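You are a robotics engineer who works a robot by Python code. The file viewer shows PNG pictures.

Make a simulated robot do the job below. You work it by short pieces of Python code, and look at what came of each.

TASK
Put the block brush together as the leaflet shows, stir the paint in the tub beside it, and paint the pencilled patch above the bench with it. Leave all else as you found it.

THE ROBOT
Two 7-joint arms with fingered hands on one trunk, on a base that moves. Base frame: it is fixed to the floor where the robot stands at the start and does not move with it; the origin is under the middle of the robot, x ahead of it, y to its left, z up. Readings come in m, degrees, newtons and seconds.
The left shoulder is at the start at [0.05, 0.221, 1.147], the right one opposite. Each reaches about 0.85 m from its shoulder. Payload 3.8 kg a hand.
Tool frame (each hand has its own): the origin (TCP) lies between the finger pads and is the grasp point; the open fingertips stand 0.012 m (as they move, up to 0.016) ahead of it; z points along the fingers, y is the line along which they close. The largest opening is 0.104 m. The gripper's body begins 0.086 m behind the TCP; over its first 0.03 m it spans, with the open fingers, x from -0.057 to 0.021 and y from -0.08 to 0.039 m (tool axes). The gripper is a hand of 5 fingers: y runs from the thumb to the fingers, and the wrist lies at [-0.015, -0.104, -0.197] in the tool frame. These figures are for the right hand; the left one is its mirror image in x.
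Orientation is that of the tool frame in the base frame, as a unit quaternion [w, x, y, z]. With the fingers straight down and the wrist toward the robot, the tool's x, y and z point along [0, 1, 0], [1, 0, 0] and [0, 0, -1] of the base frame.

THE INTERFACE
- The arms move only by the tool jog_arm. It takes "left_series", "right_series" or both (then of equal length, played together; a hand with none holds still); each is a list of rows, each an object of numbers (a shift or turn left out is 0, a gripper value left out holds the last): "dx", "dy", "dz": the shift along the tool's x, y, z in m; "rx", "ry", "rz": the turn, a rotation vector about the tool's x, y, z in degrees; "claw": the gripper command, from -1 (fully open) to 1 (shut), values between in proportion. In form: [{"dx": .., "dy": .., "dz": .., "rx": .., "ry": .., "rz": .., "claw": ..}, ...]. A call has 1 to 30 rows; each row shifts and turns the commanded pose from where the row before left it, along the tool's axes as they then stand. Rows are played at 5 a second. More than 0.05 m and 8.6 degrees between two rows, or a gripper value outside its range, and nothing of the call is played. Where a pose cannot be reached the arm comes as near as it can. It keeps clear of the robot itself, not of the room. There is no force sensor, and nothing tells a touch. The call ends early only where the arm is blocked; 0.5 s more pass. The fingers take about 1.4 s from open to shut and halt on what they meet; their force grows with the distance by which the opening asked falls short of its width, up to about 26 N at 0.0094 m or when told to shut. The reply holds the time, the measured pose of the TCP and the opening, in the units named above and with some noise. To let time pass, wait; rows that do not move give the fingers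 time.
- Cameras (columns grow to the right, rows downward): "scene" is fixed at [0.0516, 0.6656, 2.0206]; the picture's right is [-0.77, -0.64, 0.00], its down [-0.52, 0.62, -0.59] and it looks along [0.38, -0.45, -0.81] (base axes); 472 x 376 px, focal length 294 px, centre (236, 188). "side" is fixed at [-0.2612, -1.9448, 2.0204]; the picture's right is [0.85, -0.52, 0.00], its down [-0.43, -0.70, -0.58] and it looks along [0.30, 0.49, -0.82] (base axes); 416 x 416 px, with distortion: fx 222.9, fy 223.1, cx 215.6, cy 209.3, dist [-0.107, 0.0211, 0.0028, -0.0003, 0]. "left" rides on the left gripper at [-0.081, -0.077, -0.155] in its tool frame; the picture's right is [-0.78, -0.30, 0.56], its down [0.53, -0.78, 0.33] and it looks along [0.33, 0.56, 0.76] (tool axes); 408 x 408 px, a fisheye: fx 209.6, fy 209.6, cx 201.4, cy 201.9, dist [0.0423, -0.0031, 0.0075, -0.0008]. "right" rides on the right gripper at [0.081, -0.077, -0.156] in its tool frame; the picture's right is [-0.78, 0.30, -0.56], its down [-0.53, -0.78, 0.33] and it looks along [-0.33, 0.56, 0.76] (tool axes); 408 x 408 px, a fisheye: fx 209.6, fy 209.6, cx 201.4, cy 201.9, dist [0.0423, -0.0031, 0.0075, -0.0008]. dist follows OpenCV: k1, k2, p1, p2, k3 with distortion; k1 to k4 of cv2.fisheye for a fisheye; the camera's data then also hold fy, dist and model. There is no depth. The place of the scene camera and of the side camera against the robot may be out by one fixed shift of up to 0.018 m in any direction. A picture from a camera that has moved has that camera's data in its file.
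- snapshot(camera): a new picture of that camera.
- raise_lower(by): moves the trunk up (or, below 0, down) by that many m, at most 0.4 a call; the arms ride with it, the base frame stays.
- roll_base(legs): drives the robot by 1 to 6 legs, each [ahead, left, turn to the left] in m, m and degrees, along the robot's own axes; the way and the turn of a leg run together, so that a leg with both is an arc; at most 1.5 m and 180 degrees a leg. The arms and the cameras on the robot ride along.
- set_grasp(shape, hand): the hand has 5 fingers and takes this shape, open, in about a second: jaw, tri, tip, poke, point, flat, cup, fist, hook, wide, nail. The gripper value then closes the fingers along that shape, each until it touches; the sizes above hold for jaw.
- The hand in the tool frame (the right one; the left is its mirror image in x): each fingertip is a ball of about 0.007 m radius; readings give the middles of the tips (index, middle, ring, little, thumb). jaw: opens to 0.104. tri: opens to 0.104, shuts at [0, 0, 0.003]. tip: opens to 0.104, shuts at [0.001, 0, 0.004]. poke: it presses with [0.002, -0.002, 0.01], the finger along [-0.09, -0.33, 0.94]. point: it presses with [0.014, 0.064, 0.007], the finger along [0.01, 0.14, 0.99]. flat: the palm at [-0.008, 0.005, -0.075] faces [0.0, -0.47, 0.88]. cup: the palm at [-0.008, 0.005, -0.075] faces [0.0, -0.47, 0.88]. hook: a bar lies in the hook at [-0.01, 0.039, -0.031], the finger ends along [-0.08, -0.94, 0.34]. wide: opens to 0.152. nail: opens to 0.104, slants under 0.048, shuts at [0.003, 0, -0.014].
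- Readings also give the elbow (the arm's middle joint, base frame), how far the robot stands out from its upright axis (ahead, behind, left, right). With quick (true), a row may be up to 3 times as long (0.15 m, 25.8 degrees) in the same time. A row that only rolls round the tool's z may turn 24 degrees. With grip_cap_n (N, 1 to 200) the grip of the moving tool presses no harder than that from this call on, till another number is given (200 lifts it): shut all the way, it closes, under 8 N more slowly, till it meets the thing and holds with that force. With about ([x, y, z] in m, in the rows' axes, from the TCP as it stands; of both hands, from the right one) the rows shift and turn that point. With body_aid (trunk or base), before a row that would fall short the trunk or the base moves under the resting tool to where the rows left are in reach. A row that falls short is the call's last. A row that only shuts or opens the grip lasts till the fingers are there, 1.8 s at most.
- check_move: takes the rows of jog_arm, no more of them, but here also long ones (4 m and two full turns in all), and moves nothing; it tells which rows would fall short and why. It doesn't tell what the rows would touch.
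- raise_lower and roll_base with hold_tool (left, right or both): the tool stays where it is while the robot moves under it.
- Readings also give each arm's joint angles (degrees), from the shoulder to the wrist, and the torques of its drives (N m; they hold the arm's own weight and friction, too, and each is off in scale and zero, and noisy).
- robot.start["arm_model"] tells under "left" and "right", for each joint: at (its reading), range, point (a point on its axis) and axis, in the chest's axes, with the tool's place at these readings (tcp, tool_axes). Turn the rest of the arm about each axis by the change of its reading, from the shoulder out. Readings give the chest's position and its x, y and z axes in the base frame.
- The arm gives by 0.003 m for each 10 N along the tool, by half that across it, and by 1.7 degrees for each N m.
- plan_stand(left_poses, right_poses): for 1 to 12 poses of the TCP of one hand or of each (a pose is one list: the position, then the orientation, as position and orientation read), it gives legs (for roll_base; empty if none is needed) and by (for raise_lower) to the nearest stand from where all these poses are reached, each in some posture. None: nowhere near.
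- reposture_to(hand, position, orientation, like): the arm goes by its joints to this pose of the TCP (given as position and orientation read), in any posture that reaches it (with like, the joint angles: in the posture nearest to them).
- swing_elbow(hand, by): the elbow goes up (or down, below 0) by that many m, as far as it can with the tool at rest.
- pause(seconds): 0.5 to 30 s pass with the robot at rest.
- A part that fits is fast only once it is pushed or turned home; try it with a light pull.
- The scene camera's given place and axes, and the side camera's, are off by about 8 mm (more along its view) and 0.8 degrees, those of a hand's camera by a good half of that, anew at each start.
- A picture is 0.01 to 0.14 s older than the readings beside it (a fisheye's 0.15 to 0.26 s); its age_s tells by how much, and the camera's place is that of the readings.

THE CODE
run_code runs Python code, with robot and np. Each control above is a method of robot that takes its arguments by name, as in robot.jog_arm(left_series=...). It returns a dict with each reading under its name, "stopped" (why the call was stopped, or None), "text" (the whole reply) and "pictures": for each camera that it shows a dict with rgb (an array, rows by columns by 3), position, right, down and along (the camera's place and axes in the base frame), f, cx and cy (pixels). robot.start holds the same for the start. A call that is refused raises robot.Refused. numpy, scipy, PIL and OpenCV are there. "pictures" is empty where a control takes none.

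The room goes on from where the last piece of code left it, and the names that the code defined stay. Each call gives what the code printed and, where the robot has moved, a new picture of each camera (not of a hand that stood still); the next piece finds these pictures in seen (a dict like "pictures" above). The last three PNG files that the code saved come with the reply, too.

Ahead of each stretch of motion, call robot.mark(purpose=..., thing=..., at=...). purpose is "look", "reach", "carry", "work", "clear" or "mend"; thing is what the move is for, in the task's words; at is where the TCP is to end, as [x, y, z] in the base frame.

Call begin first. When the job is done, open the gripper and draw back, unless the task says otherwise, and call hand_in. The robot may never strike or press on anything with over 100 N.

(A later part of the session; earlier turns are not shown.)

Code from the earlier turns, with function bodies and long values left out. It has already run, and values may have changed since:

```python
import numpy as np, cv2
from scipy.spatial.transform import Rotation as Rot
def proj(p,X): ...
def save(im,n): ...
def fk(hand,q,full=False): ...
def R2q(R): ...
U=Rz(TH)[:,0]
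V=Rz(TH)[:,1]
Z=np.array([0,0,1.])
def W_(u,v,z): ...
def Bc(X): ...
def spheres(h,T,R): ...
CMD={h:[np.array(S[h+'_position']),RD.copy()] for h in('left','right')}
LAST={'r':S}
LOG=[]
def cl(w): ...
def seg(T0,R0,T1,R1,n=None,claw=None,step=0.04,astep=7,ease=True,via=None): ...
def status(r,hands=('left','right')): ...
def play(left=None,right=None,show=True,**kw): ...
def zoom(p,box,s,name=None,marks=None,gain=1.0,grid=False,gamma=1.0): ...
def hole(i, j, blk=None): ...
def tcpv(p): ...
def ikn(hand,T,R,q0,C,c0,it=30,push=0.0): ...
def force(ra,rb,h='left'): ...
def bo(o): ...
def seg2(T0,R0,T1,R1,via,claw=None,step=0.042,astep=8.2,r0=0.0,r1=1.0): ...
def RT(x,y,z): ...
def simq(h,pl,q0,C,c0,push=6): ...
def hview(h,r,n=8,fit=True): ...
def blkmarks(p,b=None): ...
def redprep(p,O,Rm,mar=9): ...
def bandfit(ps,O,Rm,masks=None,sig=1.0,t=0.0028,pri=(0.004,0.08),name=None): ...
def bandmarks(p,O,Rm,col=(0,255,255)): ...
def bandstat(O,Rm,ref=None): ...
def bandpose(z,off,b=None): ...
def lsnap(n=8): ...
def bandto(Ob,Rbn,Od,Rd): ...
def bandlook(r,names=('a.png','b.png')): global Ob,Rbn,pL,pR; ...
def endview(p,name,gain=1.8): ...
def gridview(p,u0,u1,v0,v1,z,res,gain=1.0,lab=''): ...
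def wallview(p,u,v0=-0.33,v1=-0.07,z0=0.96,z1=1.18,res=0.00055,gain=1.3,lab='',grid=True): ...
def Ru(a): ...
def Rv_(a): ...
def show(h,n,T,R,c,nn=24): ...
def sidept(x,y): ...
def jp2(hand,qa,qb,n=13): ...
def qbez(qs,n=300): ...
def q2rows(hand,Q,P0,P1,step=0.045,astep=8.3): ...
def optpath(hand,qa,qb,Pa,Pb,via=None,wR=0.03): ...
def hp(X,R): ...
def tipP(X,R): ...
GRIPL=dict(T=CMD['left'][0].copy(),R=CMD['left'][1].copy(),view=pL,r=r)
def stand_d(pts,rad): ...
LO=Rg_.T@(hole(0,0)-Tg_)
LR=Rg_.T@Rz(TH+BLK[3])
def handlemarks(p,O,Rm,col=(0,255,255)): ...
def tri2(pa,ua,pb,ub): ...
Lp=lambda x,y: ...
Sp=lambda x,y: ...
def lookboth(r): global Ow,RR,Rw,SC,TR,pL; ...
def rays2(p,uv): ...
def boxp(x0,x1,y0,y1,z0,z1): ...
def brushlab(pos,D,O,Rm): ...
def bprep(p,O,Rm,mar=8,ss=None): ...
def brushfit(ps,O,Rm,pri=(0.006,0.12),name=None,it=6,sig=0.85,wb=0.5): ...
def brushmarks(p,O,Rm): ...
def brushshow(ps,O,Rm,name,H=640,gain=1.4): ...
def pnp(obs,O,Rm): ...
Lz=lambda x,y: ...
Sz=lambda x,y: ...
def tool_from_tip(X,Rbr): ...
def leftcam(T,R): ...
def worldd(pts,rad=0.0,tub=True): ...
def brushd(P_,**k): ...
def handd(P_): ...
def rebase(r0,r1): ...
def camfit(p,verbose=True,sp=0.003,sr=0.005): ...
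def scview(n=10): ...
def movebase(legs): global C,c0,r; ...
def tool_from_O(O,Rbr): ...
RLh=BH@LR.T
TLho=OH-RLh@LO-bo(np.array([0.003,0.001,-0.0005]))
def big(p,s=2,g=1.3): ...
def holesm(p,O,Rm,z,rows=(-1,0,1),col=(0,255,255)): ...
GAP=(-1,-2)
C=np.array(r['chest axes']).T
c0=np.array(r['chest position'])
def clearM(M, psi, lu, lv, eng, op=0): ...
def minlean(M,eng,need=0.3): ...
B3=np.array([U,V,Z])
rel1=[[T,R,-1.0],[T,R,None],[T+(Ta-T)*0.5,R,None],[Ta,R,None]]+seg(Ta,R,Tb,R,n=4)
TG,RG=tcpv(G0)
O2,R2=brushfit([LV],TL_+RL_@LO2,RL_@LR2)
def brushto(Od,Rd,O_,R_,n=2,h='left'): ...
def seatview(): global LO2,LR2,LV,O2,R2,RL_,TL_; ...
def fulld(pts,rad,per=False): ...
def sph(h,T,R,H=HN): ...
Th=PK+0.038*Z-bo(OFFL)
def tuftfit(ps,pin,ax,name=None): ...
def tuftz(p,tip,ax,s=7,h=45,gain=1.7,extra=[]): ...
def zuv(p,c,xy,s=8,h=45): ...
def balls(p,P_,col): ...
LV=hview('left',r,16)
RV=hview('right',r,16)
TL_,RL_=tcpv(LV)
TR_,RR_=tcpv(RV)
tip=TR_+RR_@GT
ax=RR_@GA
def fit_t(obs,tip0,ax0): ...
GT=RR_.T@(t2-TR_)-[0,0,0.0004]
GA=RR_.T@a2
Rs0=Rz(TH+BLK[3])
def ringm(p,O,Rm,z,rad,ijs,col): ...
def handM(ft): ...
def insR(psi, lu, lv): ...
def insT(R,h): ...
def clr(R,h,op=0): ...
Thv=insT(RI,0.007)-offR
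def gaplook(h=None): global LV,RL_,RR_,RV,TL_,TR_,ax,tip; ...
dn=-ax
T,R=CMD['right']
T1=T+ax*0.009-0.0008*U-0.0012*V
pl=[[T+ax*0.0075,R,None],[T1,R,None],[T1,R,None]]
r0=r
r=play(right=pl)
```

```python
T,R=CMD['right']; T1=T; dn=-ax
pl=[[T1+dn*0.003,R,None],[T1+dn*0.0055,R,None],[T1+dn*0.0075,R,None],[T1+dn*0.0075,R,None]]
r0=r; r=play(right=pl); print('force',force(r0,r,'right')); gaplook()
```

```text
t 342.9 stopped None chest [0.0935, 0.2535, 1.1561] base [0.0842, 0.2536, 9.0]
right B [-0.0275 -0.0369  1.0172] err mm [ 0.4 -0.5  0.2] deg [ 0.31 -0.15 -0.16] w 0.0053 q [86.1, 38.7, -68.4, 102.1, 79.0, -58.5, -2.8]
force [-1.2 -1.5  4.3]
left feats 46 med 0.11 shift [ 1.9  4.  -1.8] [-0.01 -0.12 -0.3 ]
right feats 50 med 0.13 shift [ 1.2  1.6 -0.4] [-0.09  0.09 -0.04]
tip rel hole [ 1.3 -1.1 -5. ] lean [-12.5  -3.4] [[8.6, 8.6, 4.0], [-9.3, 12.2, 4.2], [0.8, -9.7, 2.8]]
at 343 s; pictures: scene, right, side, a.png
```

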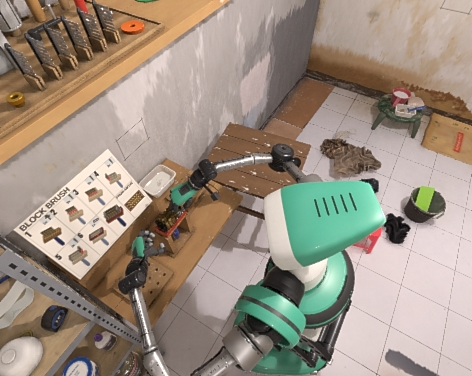

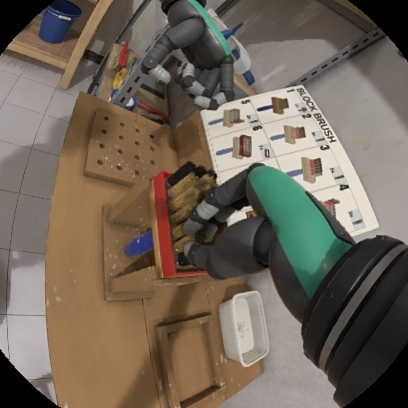

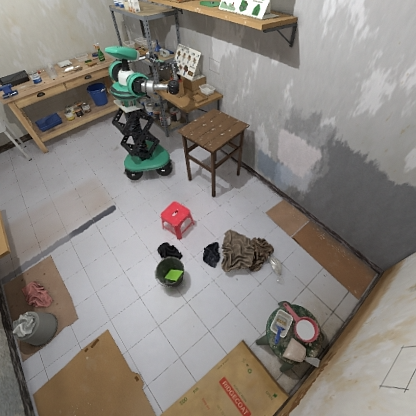

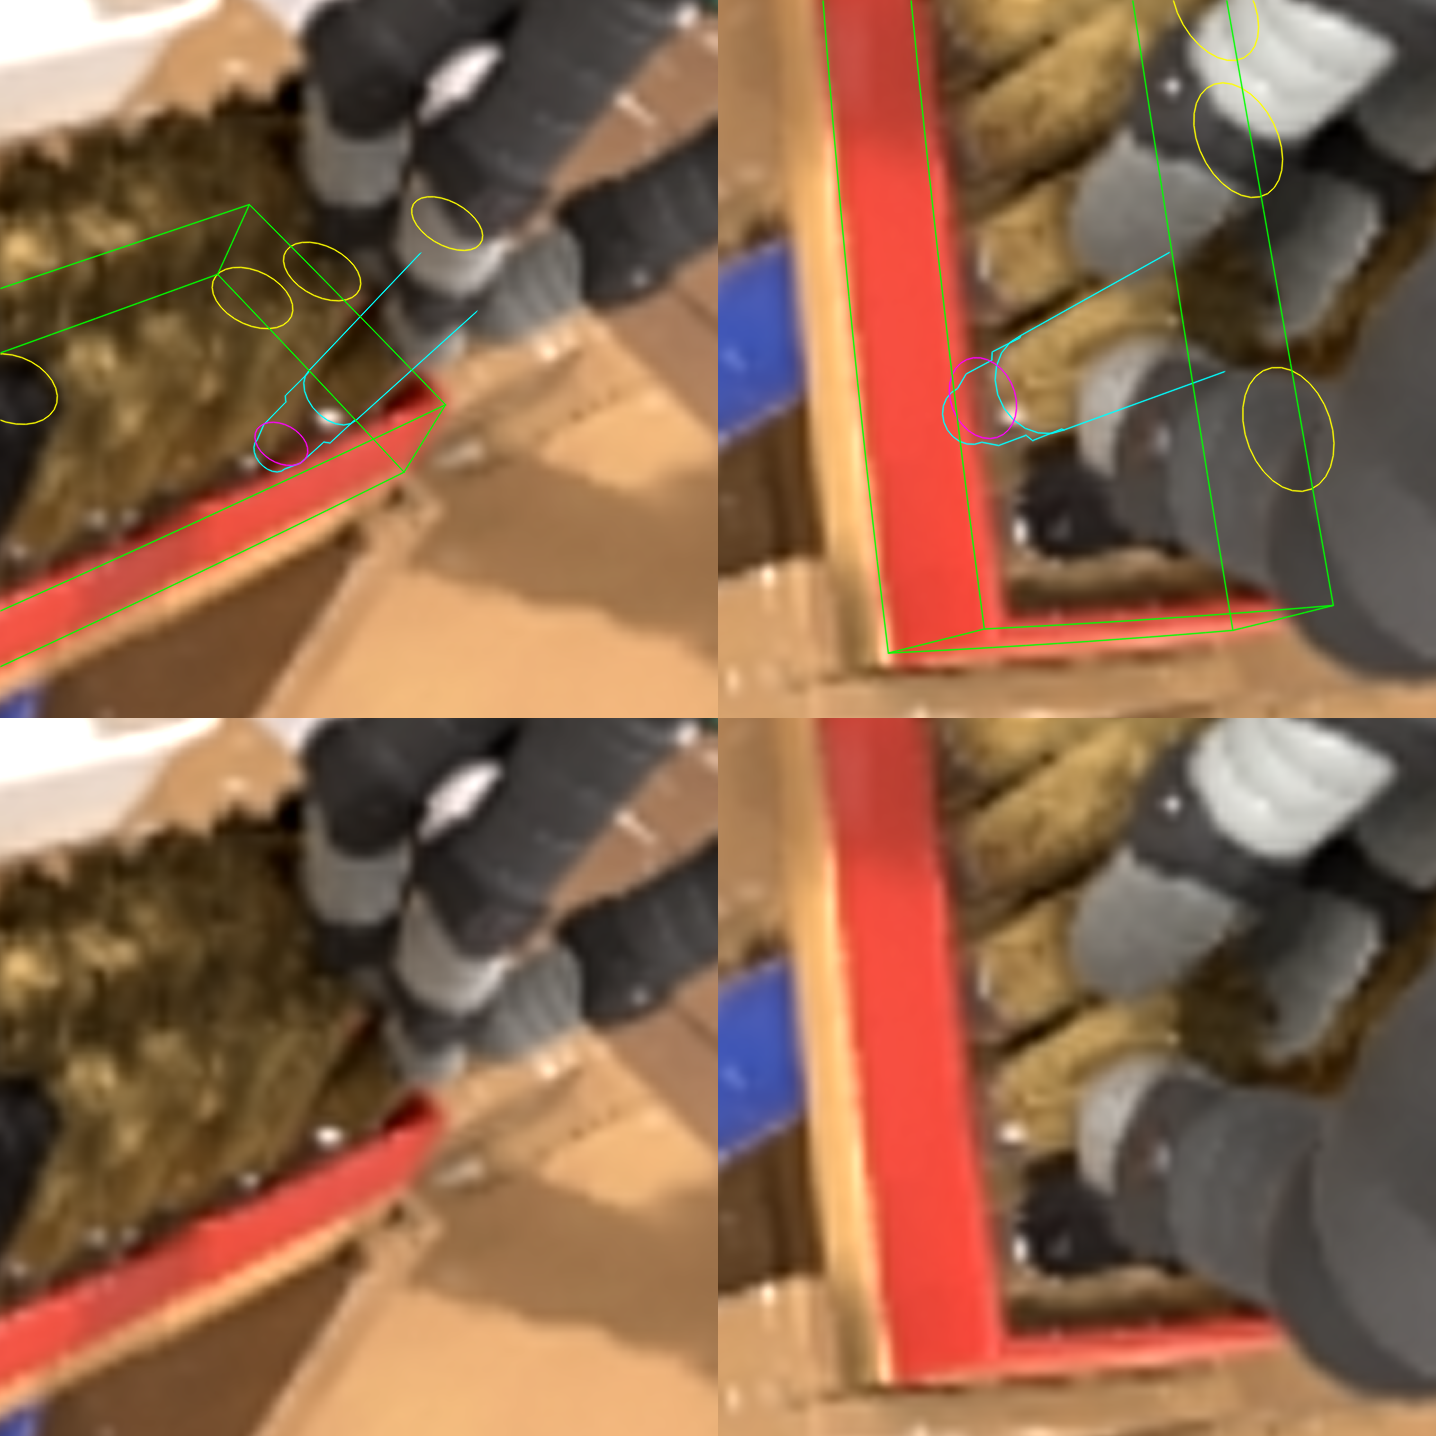

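```python
T,R=CMD['right']; T1=T+dn*0.0015+0.0005*U
pl=[[T1,R,None],[T1,R,None],[T1,R,cl(0.012)],[T1+0.004*Z,R,None],[T1+0.016*Z-0.001*U,R,None],[T1+0.016*Z-0.001*U,R,None]]
robot.mark(purpose='clear',thing='dropped tuft standing in its hole',at=pl[-1][0].tolist())
r=play(right=pl)
def seatR(name='a.png'):
    global LV,RV,TR_,RR_
    r=LAST['r']; LV=hview('left',r,16); RV=hview('right',r,16); TR_,RR_=tcpv(RV); ims=[]; tp=hole(*GAP)-0.0115*Z
    for p in(LV,RV):
        ex=ringm(p,hole(0,0),Rs0,0.051,0.0068,[(-1,-3),(-1,-2),(-1,-1),(-1,0)],(255,255,0))+ringm(p,hole(0,0),Rs0,0.010,0.006,[(-1,-3),(-1,-1),(-1,0)],(255,0,255))
        uv=proj(p,tp+0.032*Z)
        ims.append(np.vstack([tuftz(p,tp,Z,9,40,1.6,extra=ex),zoom(p,tuple(np.r_[uv-40,uv+40]),9,None,gain=1.6)[:718,:718]]))
    save(np.hstack(ims),name)
seatR()
```

```text
t 345.0 stopped None chest [0.0941, 0.2539, 1.1561] base [0.0842, 0.2536, 9.0]
right B [-0.0286 -0.0357  1.0306] err mm [-0.6  0.6 -0.9] deg [-0.13  0.05 -0.16] w 0.0115 q [87.3, 38.1, -67.6, 101.6, 80.0, -60.3, -2.7]
left feats 52 med 0.11 shift [ 1.   3.5 -1.6] [ 0.03 -0.22 -0.29]
right feats 49 med 0.13 shift [ 0.7  0.6 -1.8] [-0.01 -0.06 -0.07]
at 345 s; pictures: scene, right, side, a.png
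```

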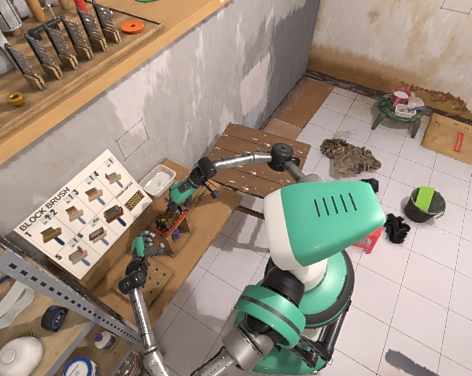

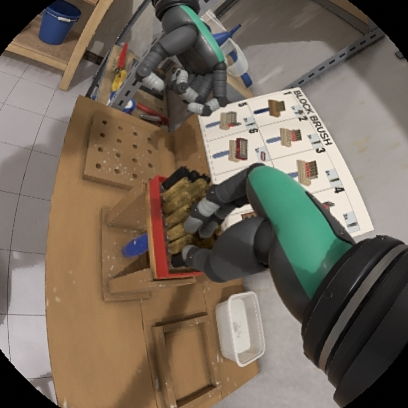

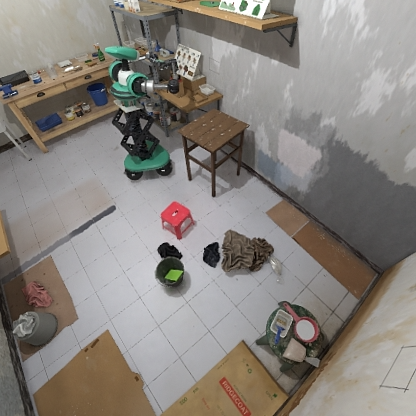

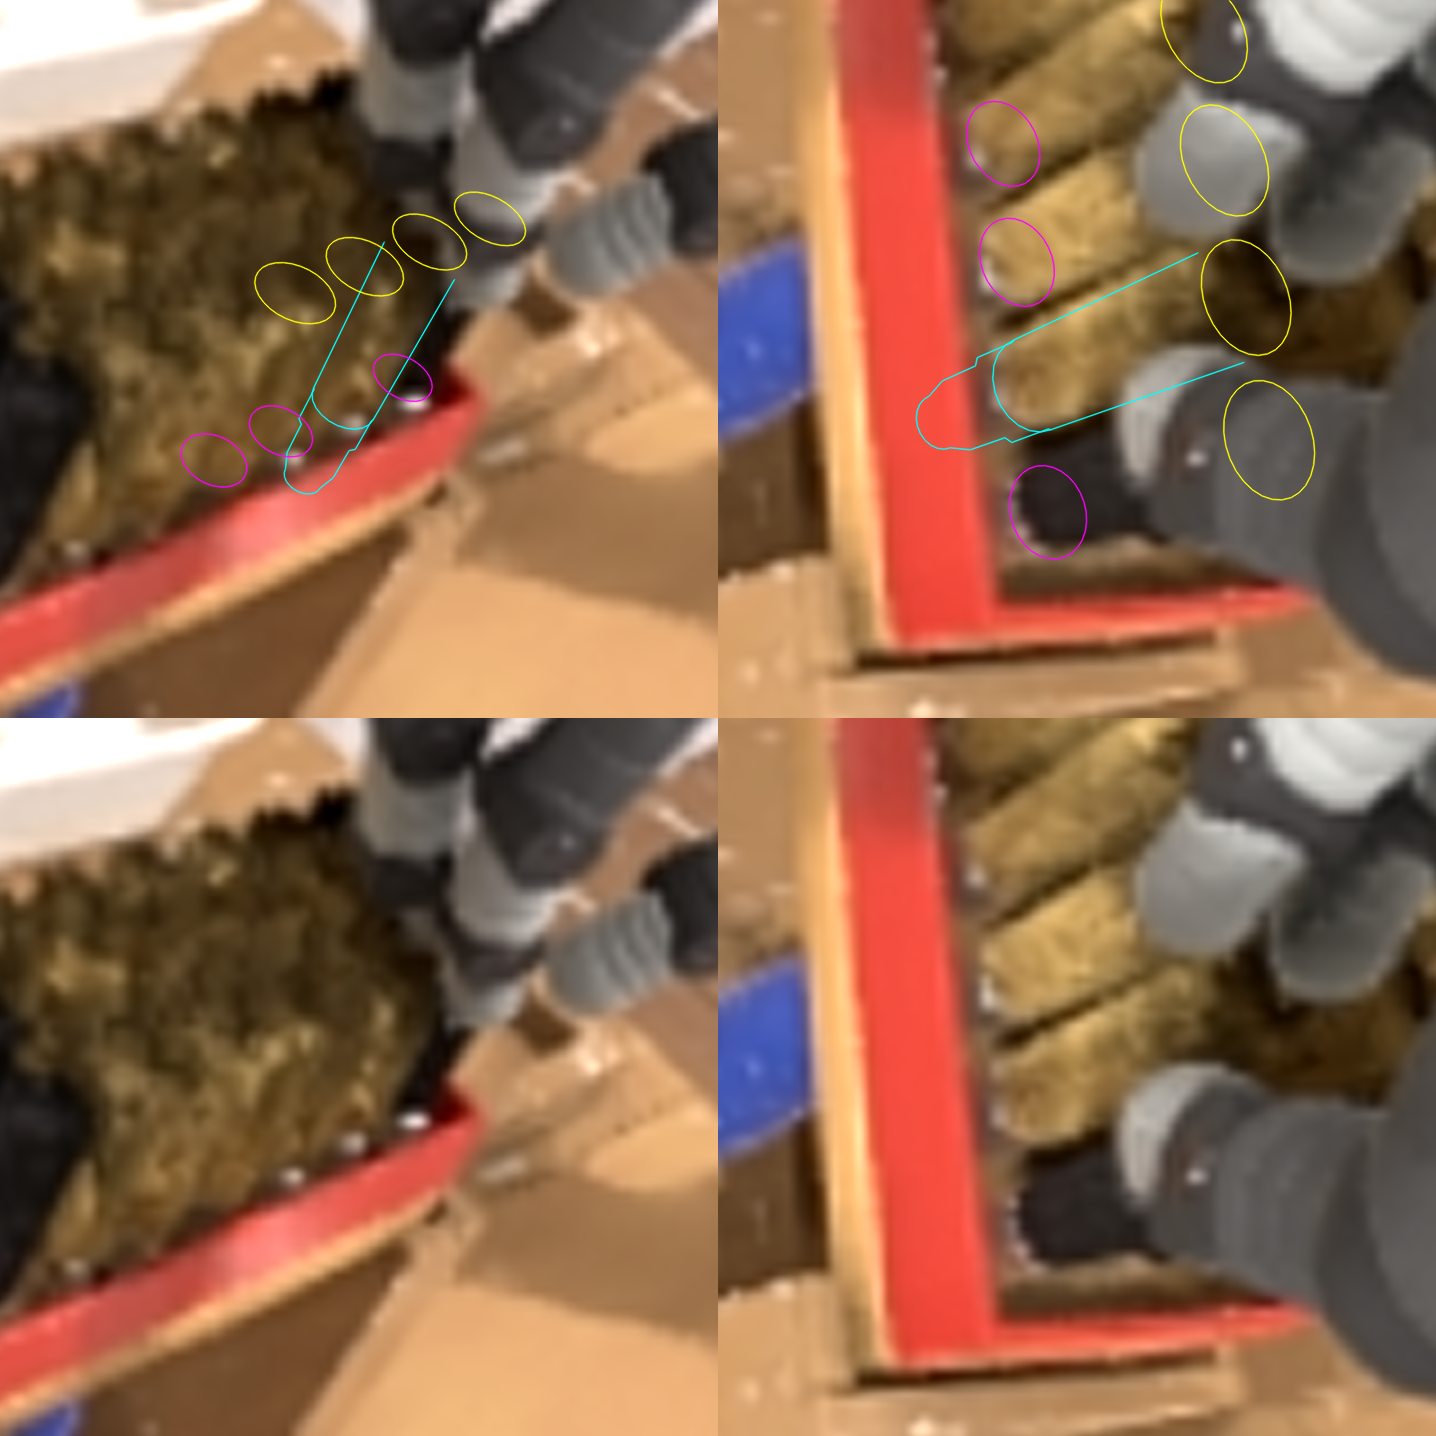

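```python
T,R=CMD['right']; FD=np.array([-0.09,-0.33,0.94]); FD/=np.linalg.norm(FD); PP=np.array([0.002,-0.002,0.010])
a0=R@FD; a1=-Z+0.06*U; a1/=np.linalg.norm(a1); ax_=np.cross(a0,a1); RPp=Rot.from_rotvec(ax_/np.linalg.norm(ax_)*np.arccos(a0@a1)).as_matrix()@R
offR=TR_-T; Tp=hole(*GAP)+0.082*Z-0.001*U-RPp@PP-bo([0.0005,0,-0.001])
pl=seg(T,R,Tp,RPp,n=3,via=[T+0.02*Z]); print(np.round(B3@RPp,2),[np.round(q).tolist() for q,e,m in simq('right',pl,r['right_joint angles'],C,c0)])
robot.mark(purpose='reach',thing='top of the refitted tuft',at=Tp.tolist())
r=play(right=pl)
r=robot.set_grasp(shape='poke',hand='right'); LAST['r']=r; status(r,['right']); print(np.round(np.array(r['right_fingertips'])*1000,1))
seatR()
print('press point rel hole',np.round((Bc(TR_+RR_@PP)-Bc(hole(*GAP)))*1000,1)); print(np.round((Bc(TR_+np.array(r['right_fingertips'])@RR_.T)-Bc(hole(*GAP)))*1000,1))
```

```text
[[-0.89  0.44  0.13]
 [ 0.46  0.82  0.33]
 [ 0.04  0.36 -0.93]] [[86.0, 39.0, -66.0, 101.0, 83.0, -58.0, -4.0], [84.0, 40.0, -63.0, 99.0, 87.0, -55.0, -7.0], [82.0, 39.0, -61.0, 97.0, 91.0, -53.0, -10.0]]
t 346.1 stopped None chest [0.0941, 0.2539, 1.1561] base [0.0842, 0.2536, 9.0]
right B [-0.0123 -0.0324  1.057 ] err mm [ 0.4 -0.1 -0.9] deg [ 0.12  0.11 -0.29] w 0.0115 q [81.9, 39.3, -60.8, 97.4, 90.3, -52.8, -9.4]
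t 347.7 stopped None chest [0.0939, 0.2538, 1.1561] base [0.0842, 0.2536, 9.0]
right B [-0.0126 -0.0324  1.0569] err mm [ 0.1 -0.  -1. ] deg [ 0.1  -0.   -0.31] w 0.0001 q [81.9, 39.4, -60.8, 97.5, 90.2, -52.8, -9.3]
[[  2.3   3.1   3.5]
 [ -9.5  -3.8 -40.2]
 [-24.7  -6.5 -51.1]
 [-39.4  -9.5 -55.4]
 [ 10.5   0.  -36.6]]
left feats 53 med 0.12 shift [ 1.2  3.3 -1.8] [ 0.01 -0.2  -0.29]
right feats 44 med 0.1 shift [ 1.6  1.8 -1.5] [-0.07 -0.1  -0.07]
press point rel hole [ 0.3  0.6 80. ]
[[  1.4   2.7  87.9]
 [  2.7 -22.9 125.9]
 [ 13.4 -35.8 134.5]
 [ 24.5 -46.6 136.9]
 [-12.7  -9.2 124.6]]
at 348 s; pictures: scene, right, side, a.png
```

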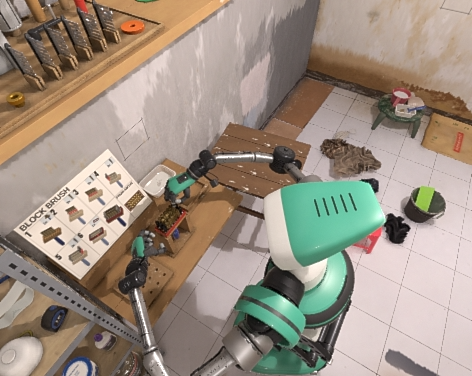

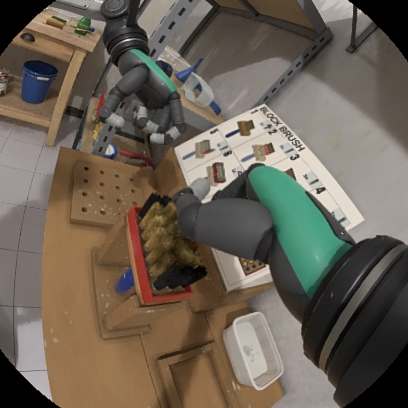

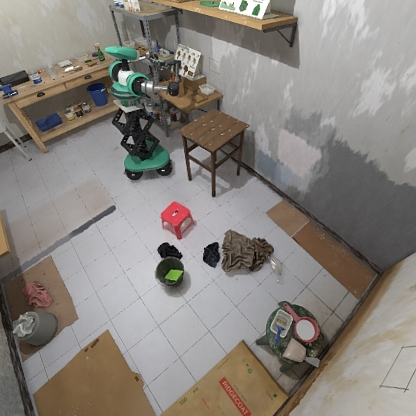

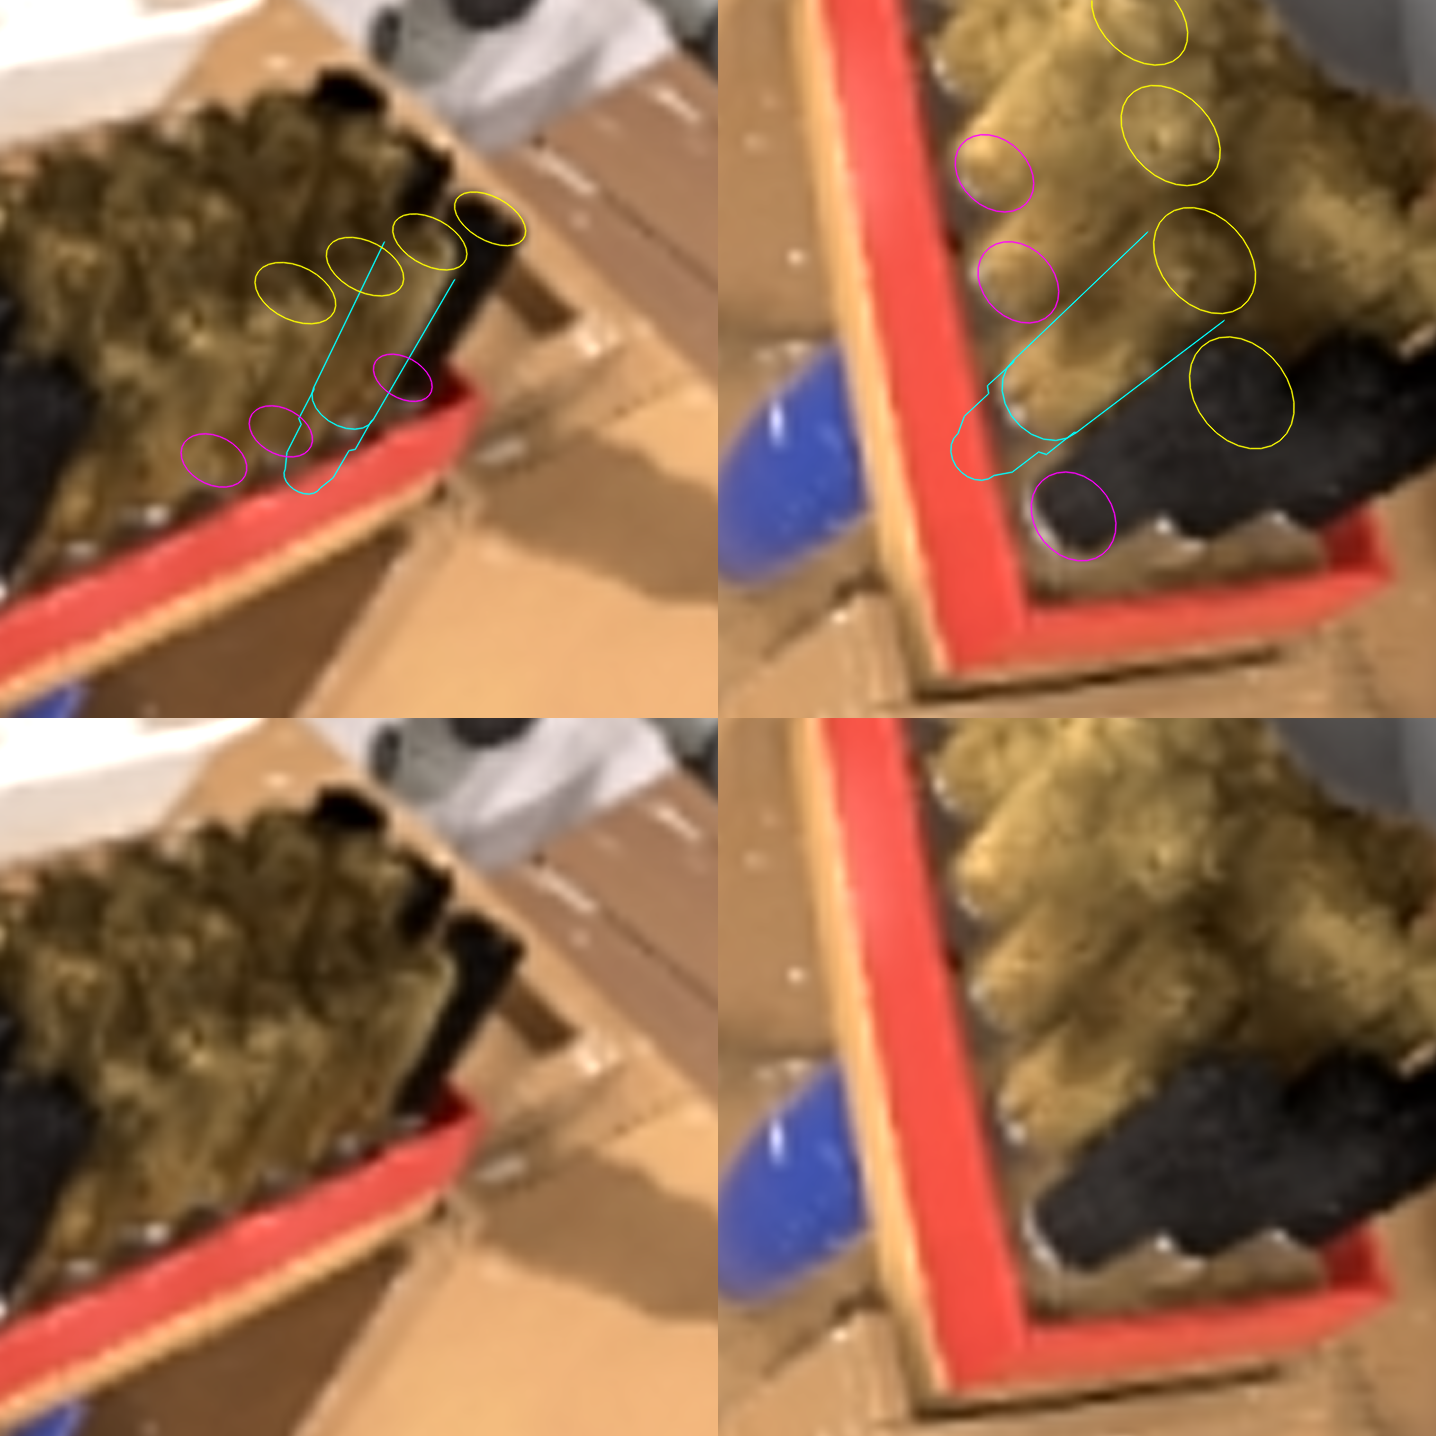

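```python
T,R=CMD['right']; T1=T-0.0024*U-0.0030*V
pl=[[T1-d*Z,R,None] for d in(0.016,0.026,0.033,0.039,0.042,0.042)]
robot.mark(purpose='work',thing='press the refitted tuft home',at=pl[-1][0].tolist())
r0=r; r=play(right=pl); print('force',force(r0,r,'right'),np.round(np.array(r['right_fingertips'])*1000,1)[0])
seatR(); print(np.round((Bc(TR_+np.array(r['right_fingertips'])@RR_.T)-Bc(hole(*GAP)))*1000,1)[0])
```

```text
t 349.0 stopped None chest [0.0909, 0.2526, 1.1553] base [0.0841, 0.2536, 9.0]
right B [-0.0166 -0.035   1.0272] err mm [-1.5  0.4 11.3] deg [ 0.84 -0.47 -0.39] w 0.0001 q [78.3, 41.5, -62.3, 99.4, 89.5, -48.5, -11.0]
force [ 1.7  1.3 15. ] [2.5 0.  3.5]
left feats 57 med 0.14 shift [ 0.7  2.3 -0.6] [ 0.02 -0.04 -0.33]
right feats 38 med 0.1 shift [ 1.9  0.2 -0.4] [-0.29  0.1  -0.02]
[-4.3 -4.3 57.6]
at 349 s; pictures: scene, right, side, a.png
```

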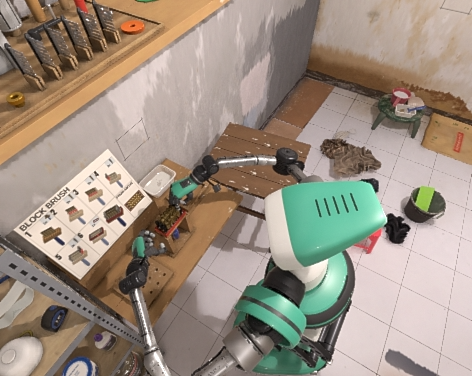

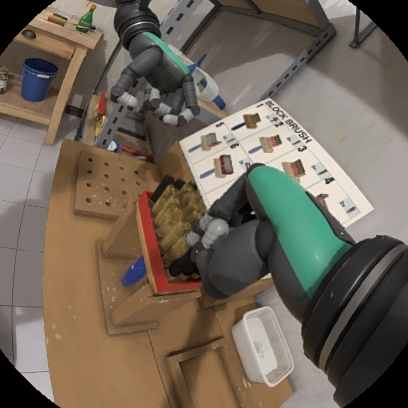

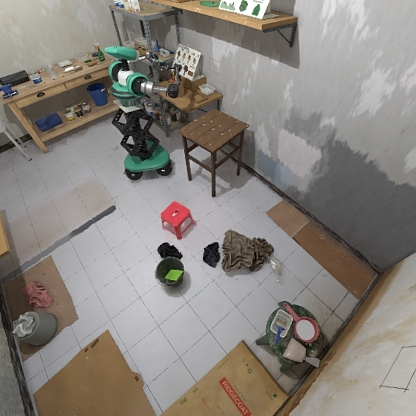

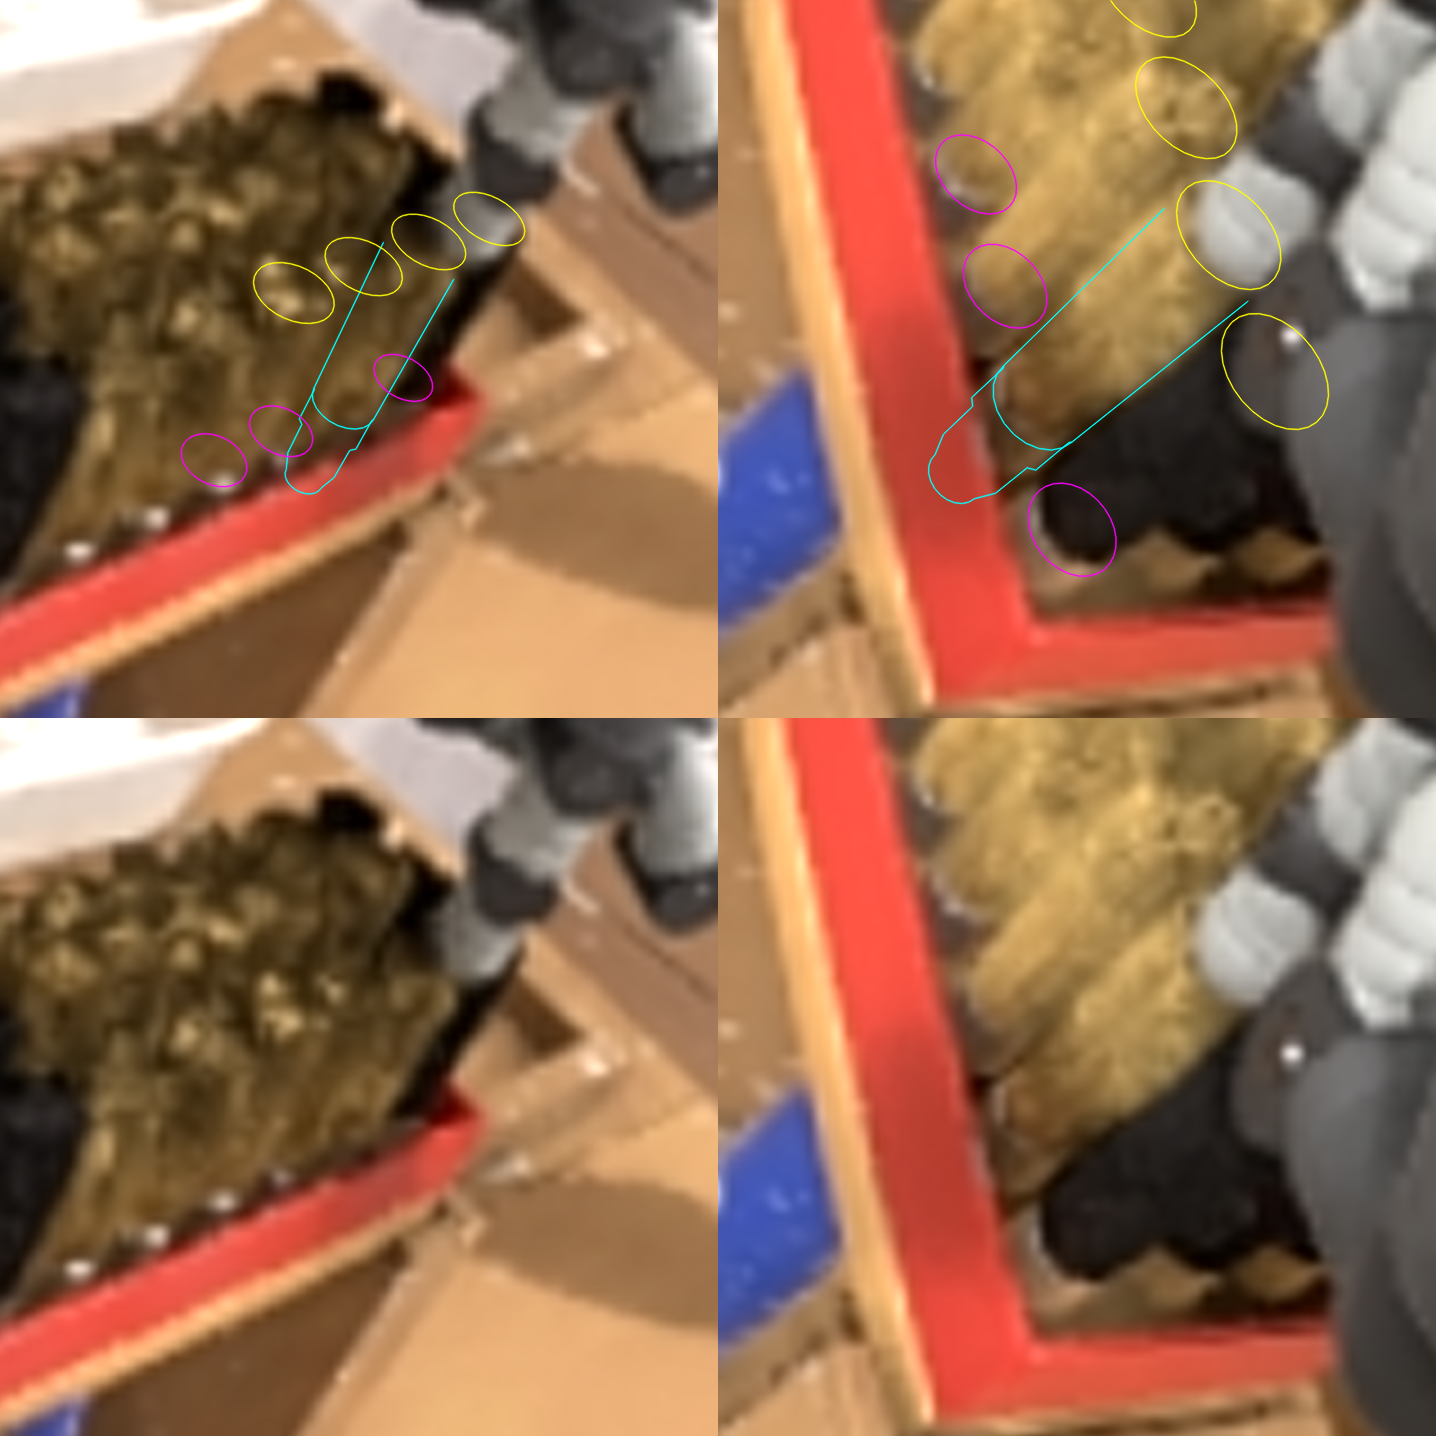

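```python
T,R=CMD['right']; T1=T+0.0028*U+0.0024*V
pl=[[T+0.010*Z,R,None],[T1+0.0145*Z,R,None],[T1+0.010*Z,R,None],[T1+0.002*Z,R,None],[T1-0.005*Z,R,None],[T1-0.006*Z,R,None],[T1-0.006*Z,R,None]]
r=play(right=pl); print('force',force(r0,r,'right'),np.round(np.array(r['right_fingertips'])*1000,1)[0])
seatR(); print(np.round((Bc(TR_+np.array(r['right_fingertips'])@RR_.T)-Bc(hole(*GAP)))*1000,1)[0])
```

```text
t 350.5 stopped None chest [0.0902, 0.2532, 1.1552] base [0.0841, 0.2535, 9.0]
right B [-0.0136 -0.0327  1.0268] err mm [-1.2  0.2 16.9] deg [ 1.28 -0.67 -0.31] w 0.0001 q [77.9, 40.7, -61.9, 98.6, 89.1, -48.2, -11.5]
force [-0.4 -1.  23.6] [1.4 1.  2.9]
left feats 58 med 0.14 shift [ 1.2  2.6 -1.2] [-0.07 -0.04 -0.2 ]
right feats 38 med 0.1 shift [ 1.5  1.1 -0.8] [-0.26  0.03 -0.12]
[-0.1 -1.  57.6]
at 351 s; pictures: scene, right, side, a.png
```

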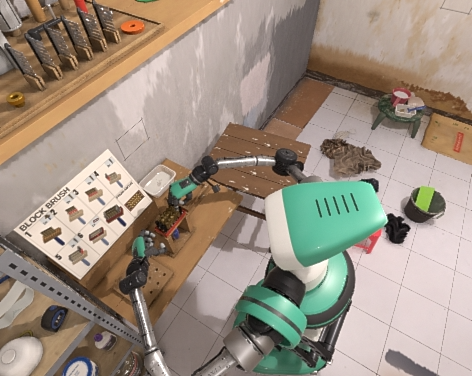

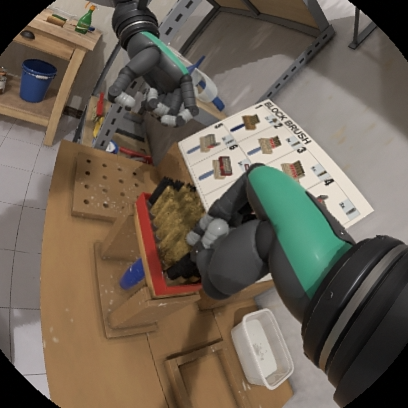

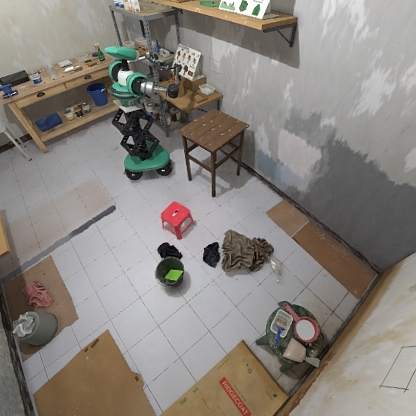

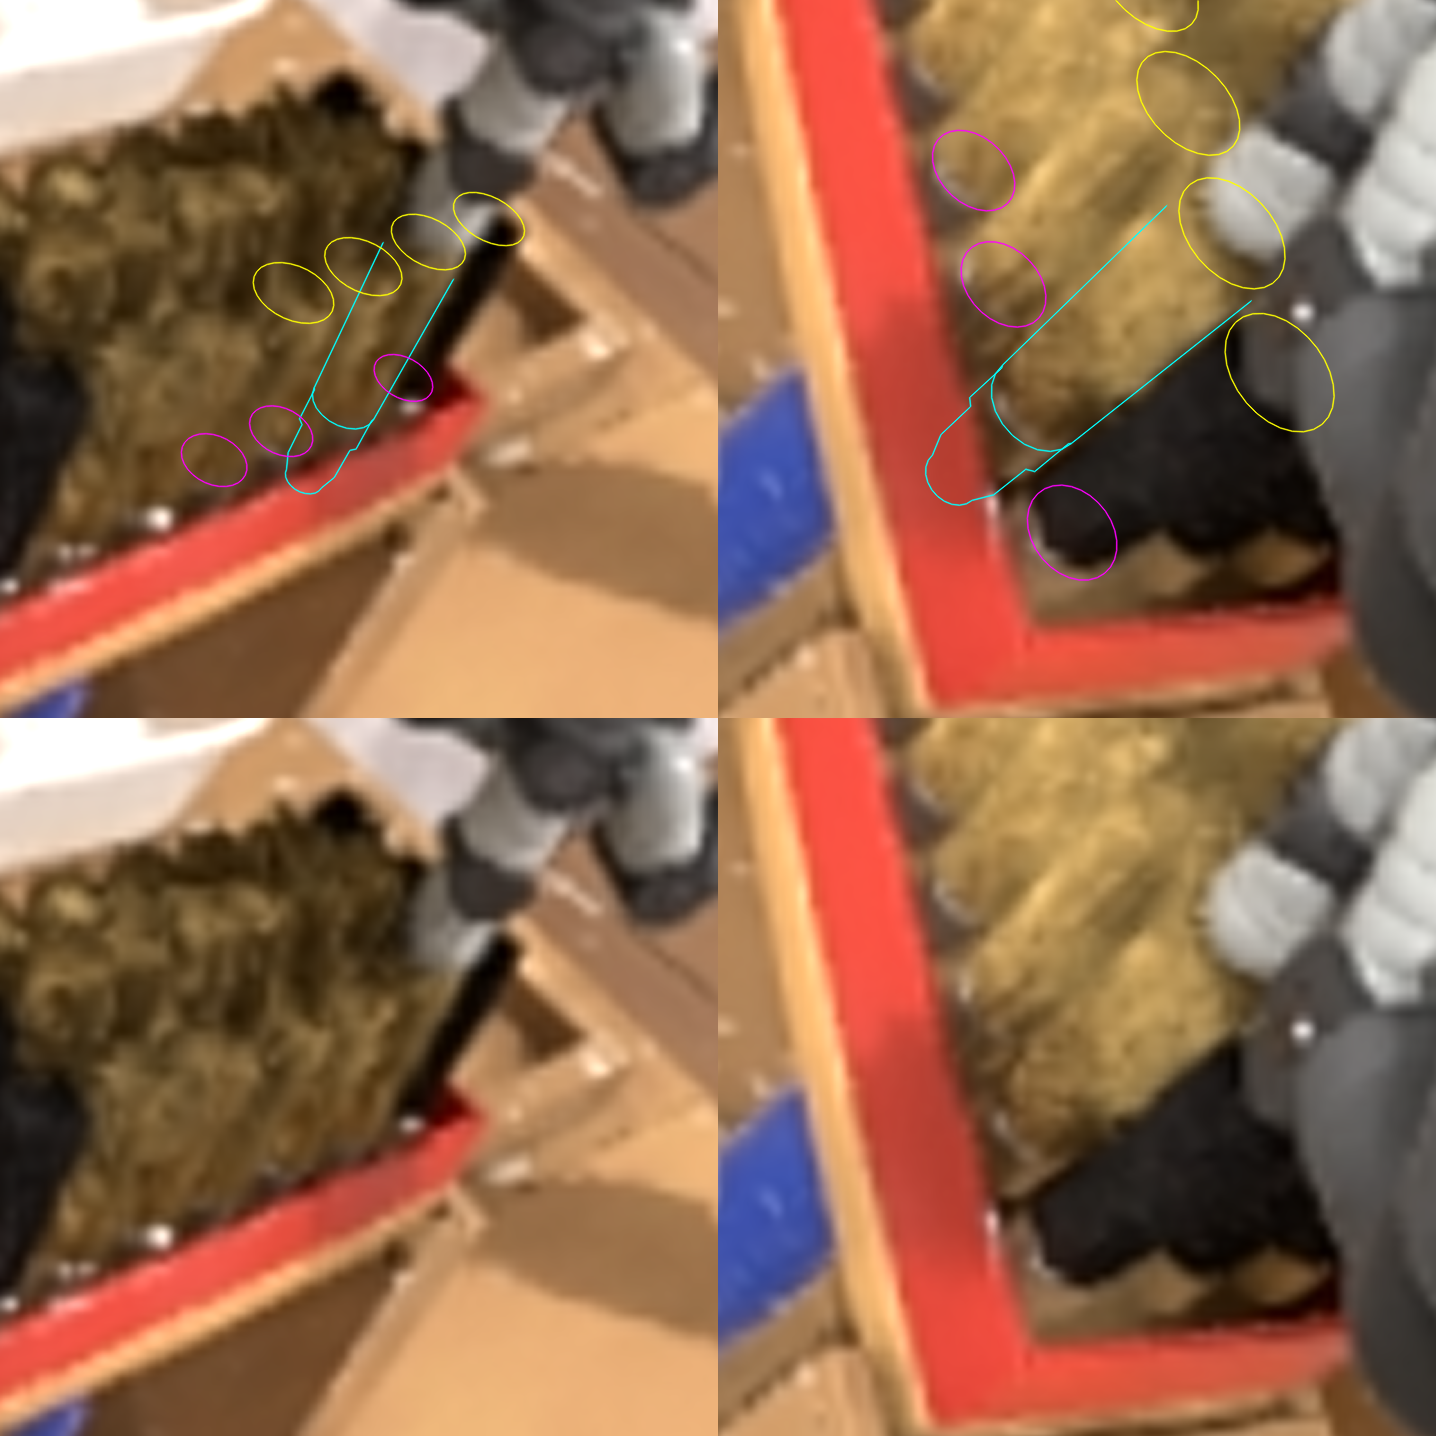

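```python
for d,cm in LOG:
    if 276<d['time_s']<289: print(d['time_s'],np.round(Bc(cm['right'][0]),4),np.round(B3@cm['right'][1],2).tolist(),d['right_gripper_width'],np.round(Bc(cm['left'][0]),4),d['right_joint angles'])
T,R=CMD['right']; Tup=T+0.075*Z-0.04*V-0.01*U
RHK=Rv_(5)@RT(-V,U,Z) ; print(np.round(B3@RHK,2))
# expected tail-sphere centre with the left at its hand-over pose
Ot=TLho+bo([0.001,0.003,-0.002])+RLh@LO; tail=Ot-(RLh@LR)[:,2]*0.147; print(Bc(TLho),Bc(tail))
Tpre=tail-RHK@np.array([0.012-0.10,0.005,-0.051]); print(Bc(Tpre))
q0,_,_=ikn('right',Tup,R,r['right_joint angles'],C,c0,it=20,push=3); q1,e,m=ikn('right',Tpre,RHK,[17,53,-29,128,100,54,107],C,c0,it=30,push=5); print(np.round(q1),m)
cL,rL=spheres('left',*CMD['left'])
for f_ in np.linspace(0,1,9):
    q=q0+(q1-q0)*f_; t,R_=fk('right',q); t=C@t+c0; R_=C@R_; cR,rR=spheres('right',t,R_)
    print(np.round(Bc(t),3),fulld(cR,rR),'to left',round((np.linalg.norm(cR[:,None]-cL[None],axis=2)-rR[:,None]-rL[None]).min(),3))
```

```text
276.8 [-0.116 -0.267  1.157] [[0.0, 1.0, 0.0], [-1.0, 0.0, 0.0], [0.0, -0.0, 1.0]] 0.04 [ 0.0028 -0.0046  0.9716] [16.3, 68.7, -34.1, 120.4, 83.3, 71.4, 137.1]
277.8 [-0.116 -0.267  1.157] [[0.0, 1.0, 0.0], [-1.0, 0.0, 0.0], [0.0, -0.0, 1.0]] 0.04 [ 0.0028 -0.0046  0.9916] [16.3, 68.4, -34.3, 120.0, 83.0, 71.4, 137.2]
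281.1 [-0.116 -0.267  1.157] [[0.0, 1.0, 0.0], [-1.0, 0.0, 0.0], [0.0, -0.0, 1.0]] 0.04 [-0.1    0.05   1.106] [16.3, 68.5, -34.3, 120.1, 83.1, 71.5, 137.2]
282.9 [-0.1034 -0.0924  1.1519] [[0.0, 1.0, 0.0], [-1.0, 0.0, 0.0], [0.0, -0.0, 1.0]] 0.04 [-0.1    0.05   1.106] [29.1, 36.1, -48.3, 115.6, 73.8, 61.2, 114.3]
284.4 [-0.1084 -0.0924  1.1589] [[0.0, 1.0, 0.0], [-1.0, 0.0, 0.0], [0.0, -0.0, 1.0]] 0.0116 [-0.1    0.05   1.106] [28.7, 36.5, -47.7, 117.4, 74.7, 60.6, 112.9]
286.1 [-0.1084 -0.0924  1.1589] [[0.0, 1.0, 0.0], [-1.0, 0.0, 0.0], [0.0, -0.0, 1.0]] 0.0079 [-0.1    0.05   1.106] [28.6, 36.8, -47.8, 117.4, 74.5, 60.4, 112.8]
287.6 [-0.1084 -0.0924  1.1589] [[0.0, 1.0, 0.0], [-1.0, 0.0, 0.0], [0.0, -0.0, 1.0]] 0.0058 [-0.106  0.145  1.106] [28.6, 36.9, -47.8, 117.5, 74.5, 60.3, 112.9]
[[ 0.    1.    0.09]
 [-1.    0.    0.  ]
 [ 0.   -0.09  1.  ]]
[-0.0723 -0.0246  1.1271] [-0.072  -0.175   1.1185]
[-0.0725 -0.263   1.1697]
[ 22.  47. -34. 119.  82.  55. 122.] 25.073041699723348
[-0.022 -0.073  1.085] (0.068, 'tufts', 6) to left 0.106
[-0.016 -0.044  1.093] (0.049, 'tufts', 8) to left 0.102
[-0.01 -0.03  1.11] (0.058, 'tufts', 8) to left 0.119
[-0.006 -0.033  1.132] (0.083, 'tufts', 8) to left 0.137
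[-0.005 -0.054  1.155] (0.094, 'tufts', 3) to left 0.159
[-0.009 -0.092  1.174] (0.103, 'tufts', 3) to left 0.192
[-0.021 -0.143  1.183] (0.118, 'tufts', 3) to left 0.227
[-0.042 -0.202  1.182] (0.141, 'tufts', 3) to left 0.265
[-0.073 -0.263  1.17 ] (0.171, 'tufts', 3) to left 0.302
at 351 s; pictures: none, as the robot has not moved
```

```python
T,R=CMD['right']
robot.mark(purpose='clear',thing='refitted tuft',at=Tup.tolist())
r=play(right=[[T+0.02*Z,R,None],[T+0.05*Z-0.012*V-0.003*U,R,None],[Tup,R,None]])
robot.mark(purpose='reach',thing='brush handle',at=Tpre.tolist())
r=robot.set_grasp(shape='hook',hand='right')
r=robot.reposture_to(hand='right',position=Tpre.tolist(),orientation=list(map(float,R2q(RHK))),like=[float(a) for a in q1]); CMD['right']=[Tpre.copy(),RHK.copy()]; LAST['r']=r; status(r,['right'])
TG_=GRIPL['T']+0.0012*U
robot.mark(purpose='reach',thing='band of the block brush',at=TG_.tolist())
r=robot.set_grasp(shape='jaw',hand='left'); LAST['r']=r
T,R=CMD['left']; Th=TG_+0.03*Z
pl=seg2(T,R,Th,GRIPL['R'],[W_(-0.02,0.07,1.09),W_(0.004,-0.004,1.10),Th+0.04*Z],claw=cl(0.086),r1=0.7); pl+=[[Th,GRIPL['R'],None]]
for P_ in pl:
    tp=P_[0]+np.array([[-6,50,3],[11,50,4],[28,50,0],[43,50,-19],[0,-51,2],[8,5,-75]])/1000@P_[1].T; print(np.round(Bc(P_[0]),3),fulld(tp,0.009))
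assert min(fulld(P_[0]+np.array([[-6,50,3],[11,50,4],[28,50,0],[43,50,-19],[0,-51,2],[8,5,-75]])/1000@P_[1].T,0.009)[0] for P_ in pl)>0.008
r=play(left=pl,grip_cap_n=200)
LV=hview('left',r,12); TL_,RL_=tcpv(LV); O2,R2=brushfit([LV],hole(0,0),Rs0)
print('tcp vis',Bc(TL_),'ref',Bc(TG),'brush',Bc(O2)); save(big(LV,2.5),'a.png')
```

```text
t 351.6 stopped None chest [0.093, 0.2542, 1.1573] base [0.0841, 0.2536, 9.0]
right B [-0.0233 -0.0739  1.0838] err mm [-0.9 -1.  -1.1] deg [ 0.1   0.02 -0.43] w 0.0001 q [82.3, 45.5, -57.5, 100.3, 95.7, -56.0, -11.9]
Traceback (most recent call last):
  File "code222", line 6, in <module>
    r=robot.reposture_to(hand='right',position=Tpre.tolist(),orientation=list(map(float,R2q(RHK))),like=[float(a) for a in q1]); CMD['right']=[Tpre.copy(),RHK.copy()]; LAST['r']=r; status(r,['right'])
Refused: it found no way there; nothing moved
at 353 s; pictures: scene, right, side
```

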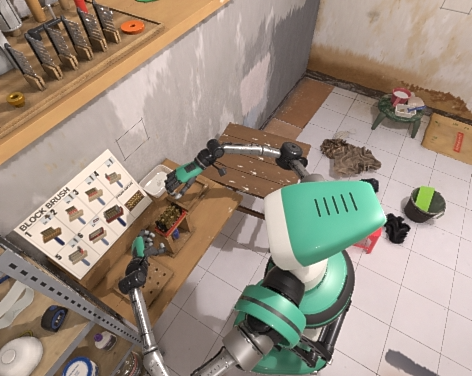

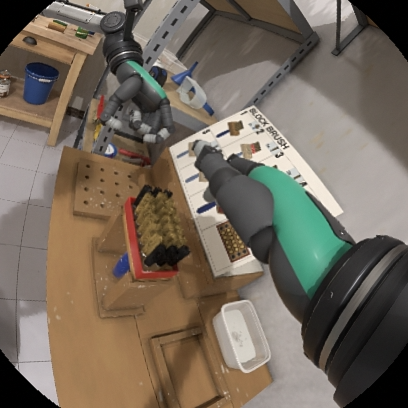

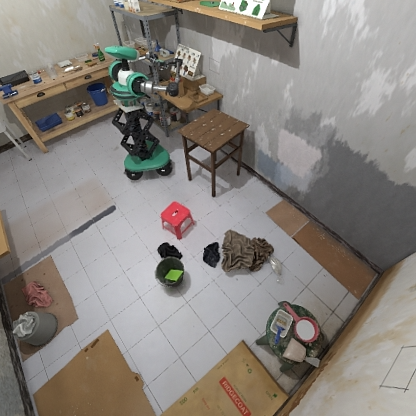

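```python
r=robot.snapshot(camera='right'); print([k for k in r.keys()])
RB_=rel1[-1][1]
cands_=[(Tpre-0.015*V,RHK,[17,53,-29,124,92,54,116]),(W_(-0.077,-0.277,1.174),RB_,[17,53,-29,128,100,54,107]),(W_(-0.11,-0.267,1.16),RT(-V,U,Z),[16,68,-34,120,83,71,137])]
for T_,R_,lk in cands_:
    try:
        robot.mark(purpose='reach',thing='brush handle',at=T_.tolist())
        r=robot.reposture_to(hand='right',position=T_.tolist(),orientation=list(map(float,R2q(R_))),like=[float(a) for a in lk]); CMD['right']=[T_.copy(),R_.copy()]; LAST['r']=r; status(r,['right']); break
    except robot.Refused as e: print('refused',e)
```

```text
['stopped', 'text', 'taken', 'pictures']
refused it found no way there; nothing moved
refused it found no way there; nothing moved
refused it found no way there; nothing moved
at 353 s; pictures: scene, side
```

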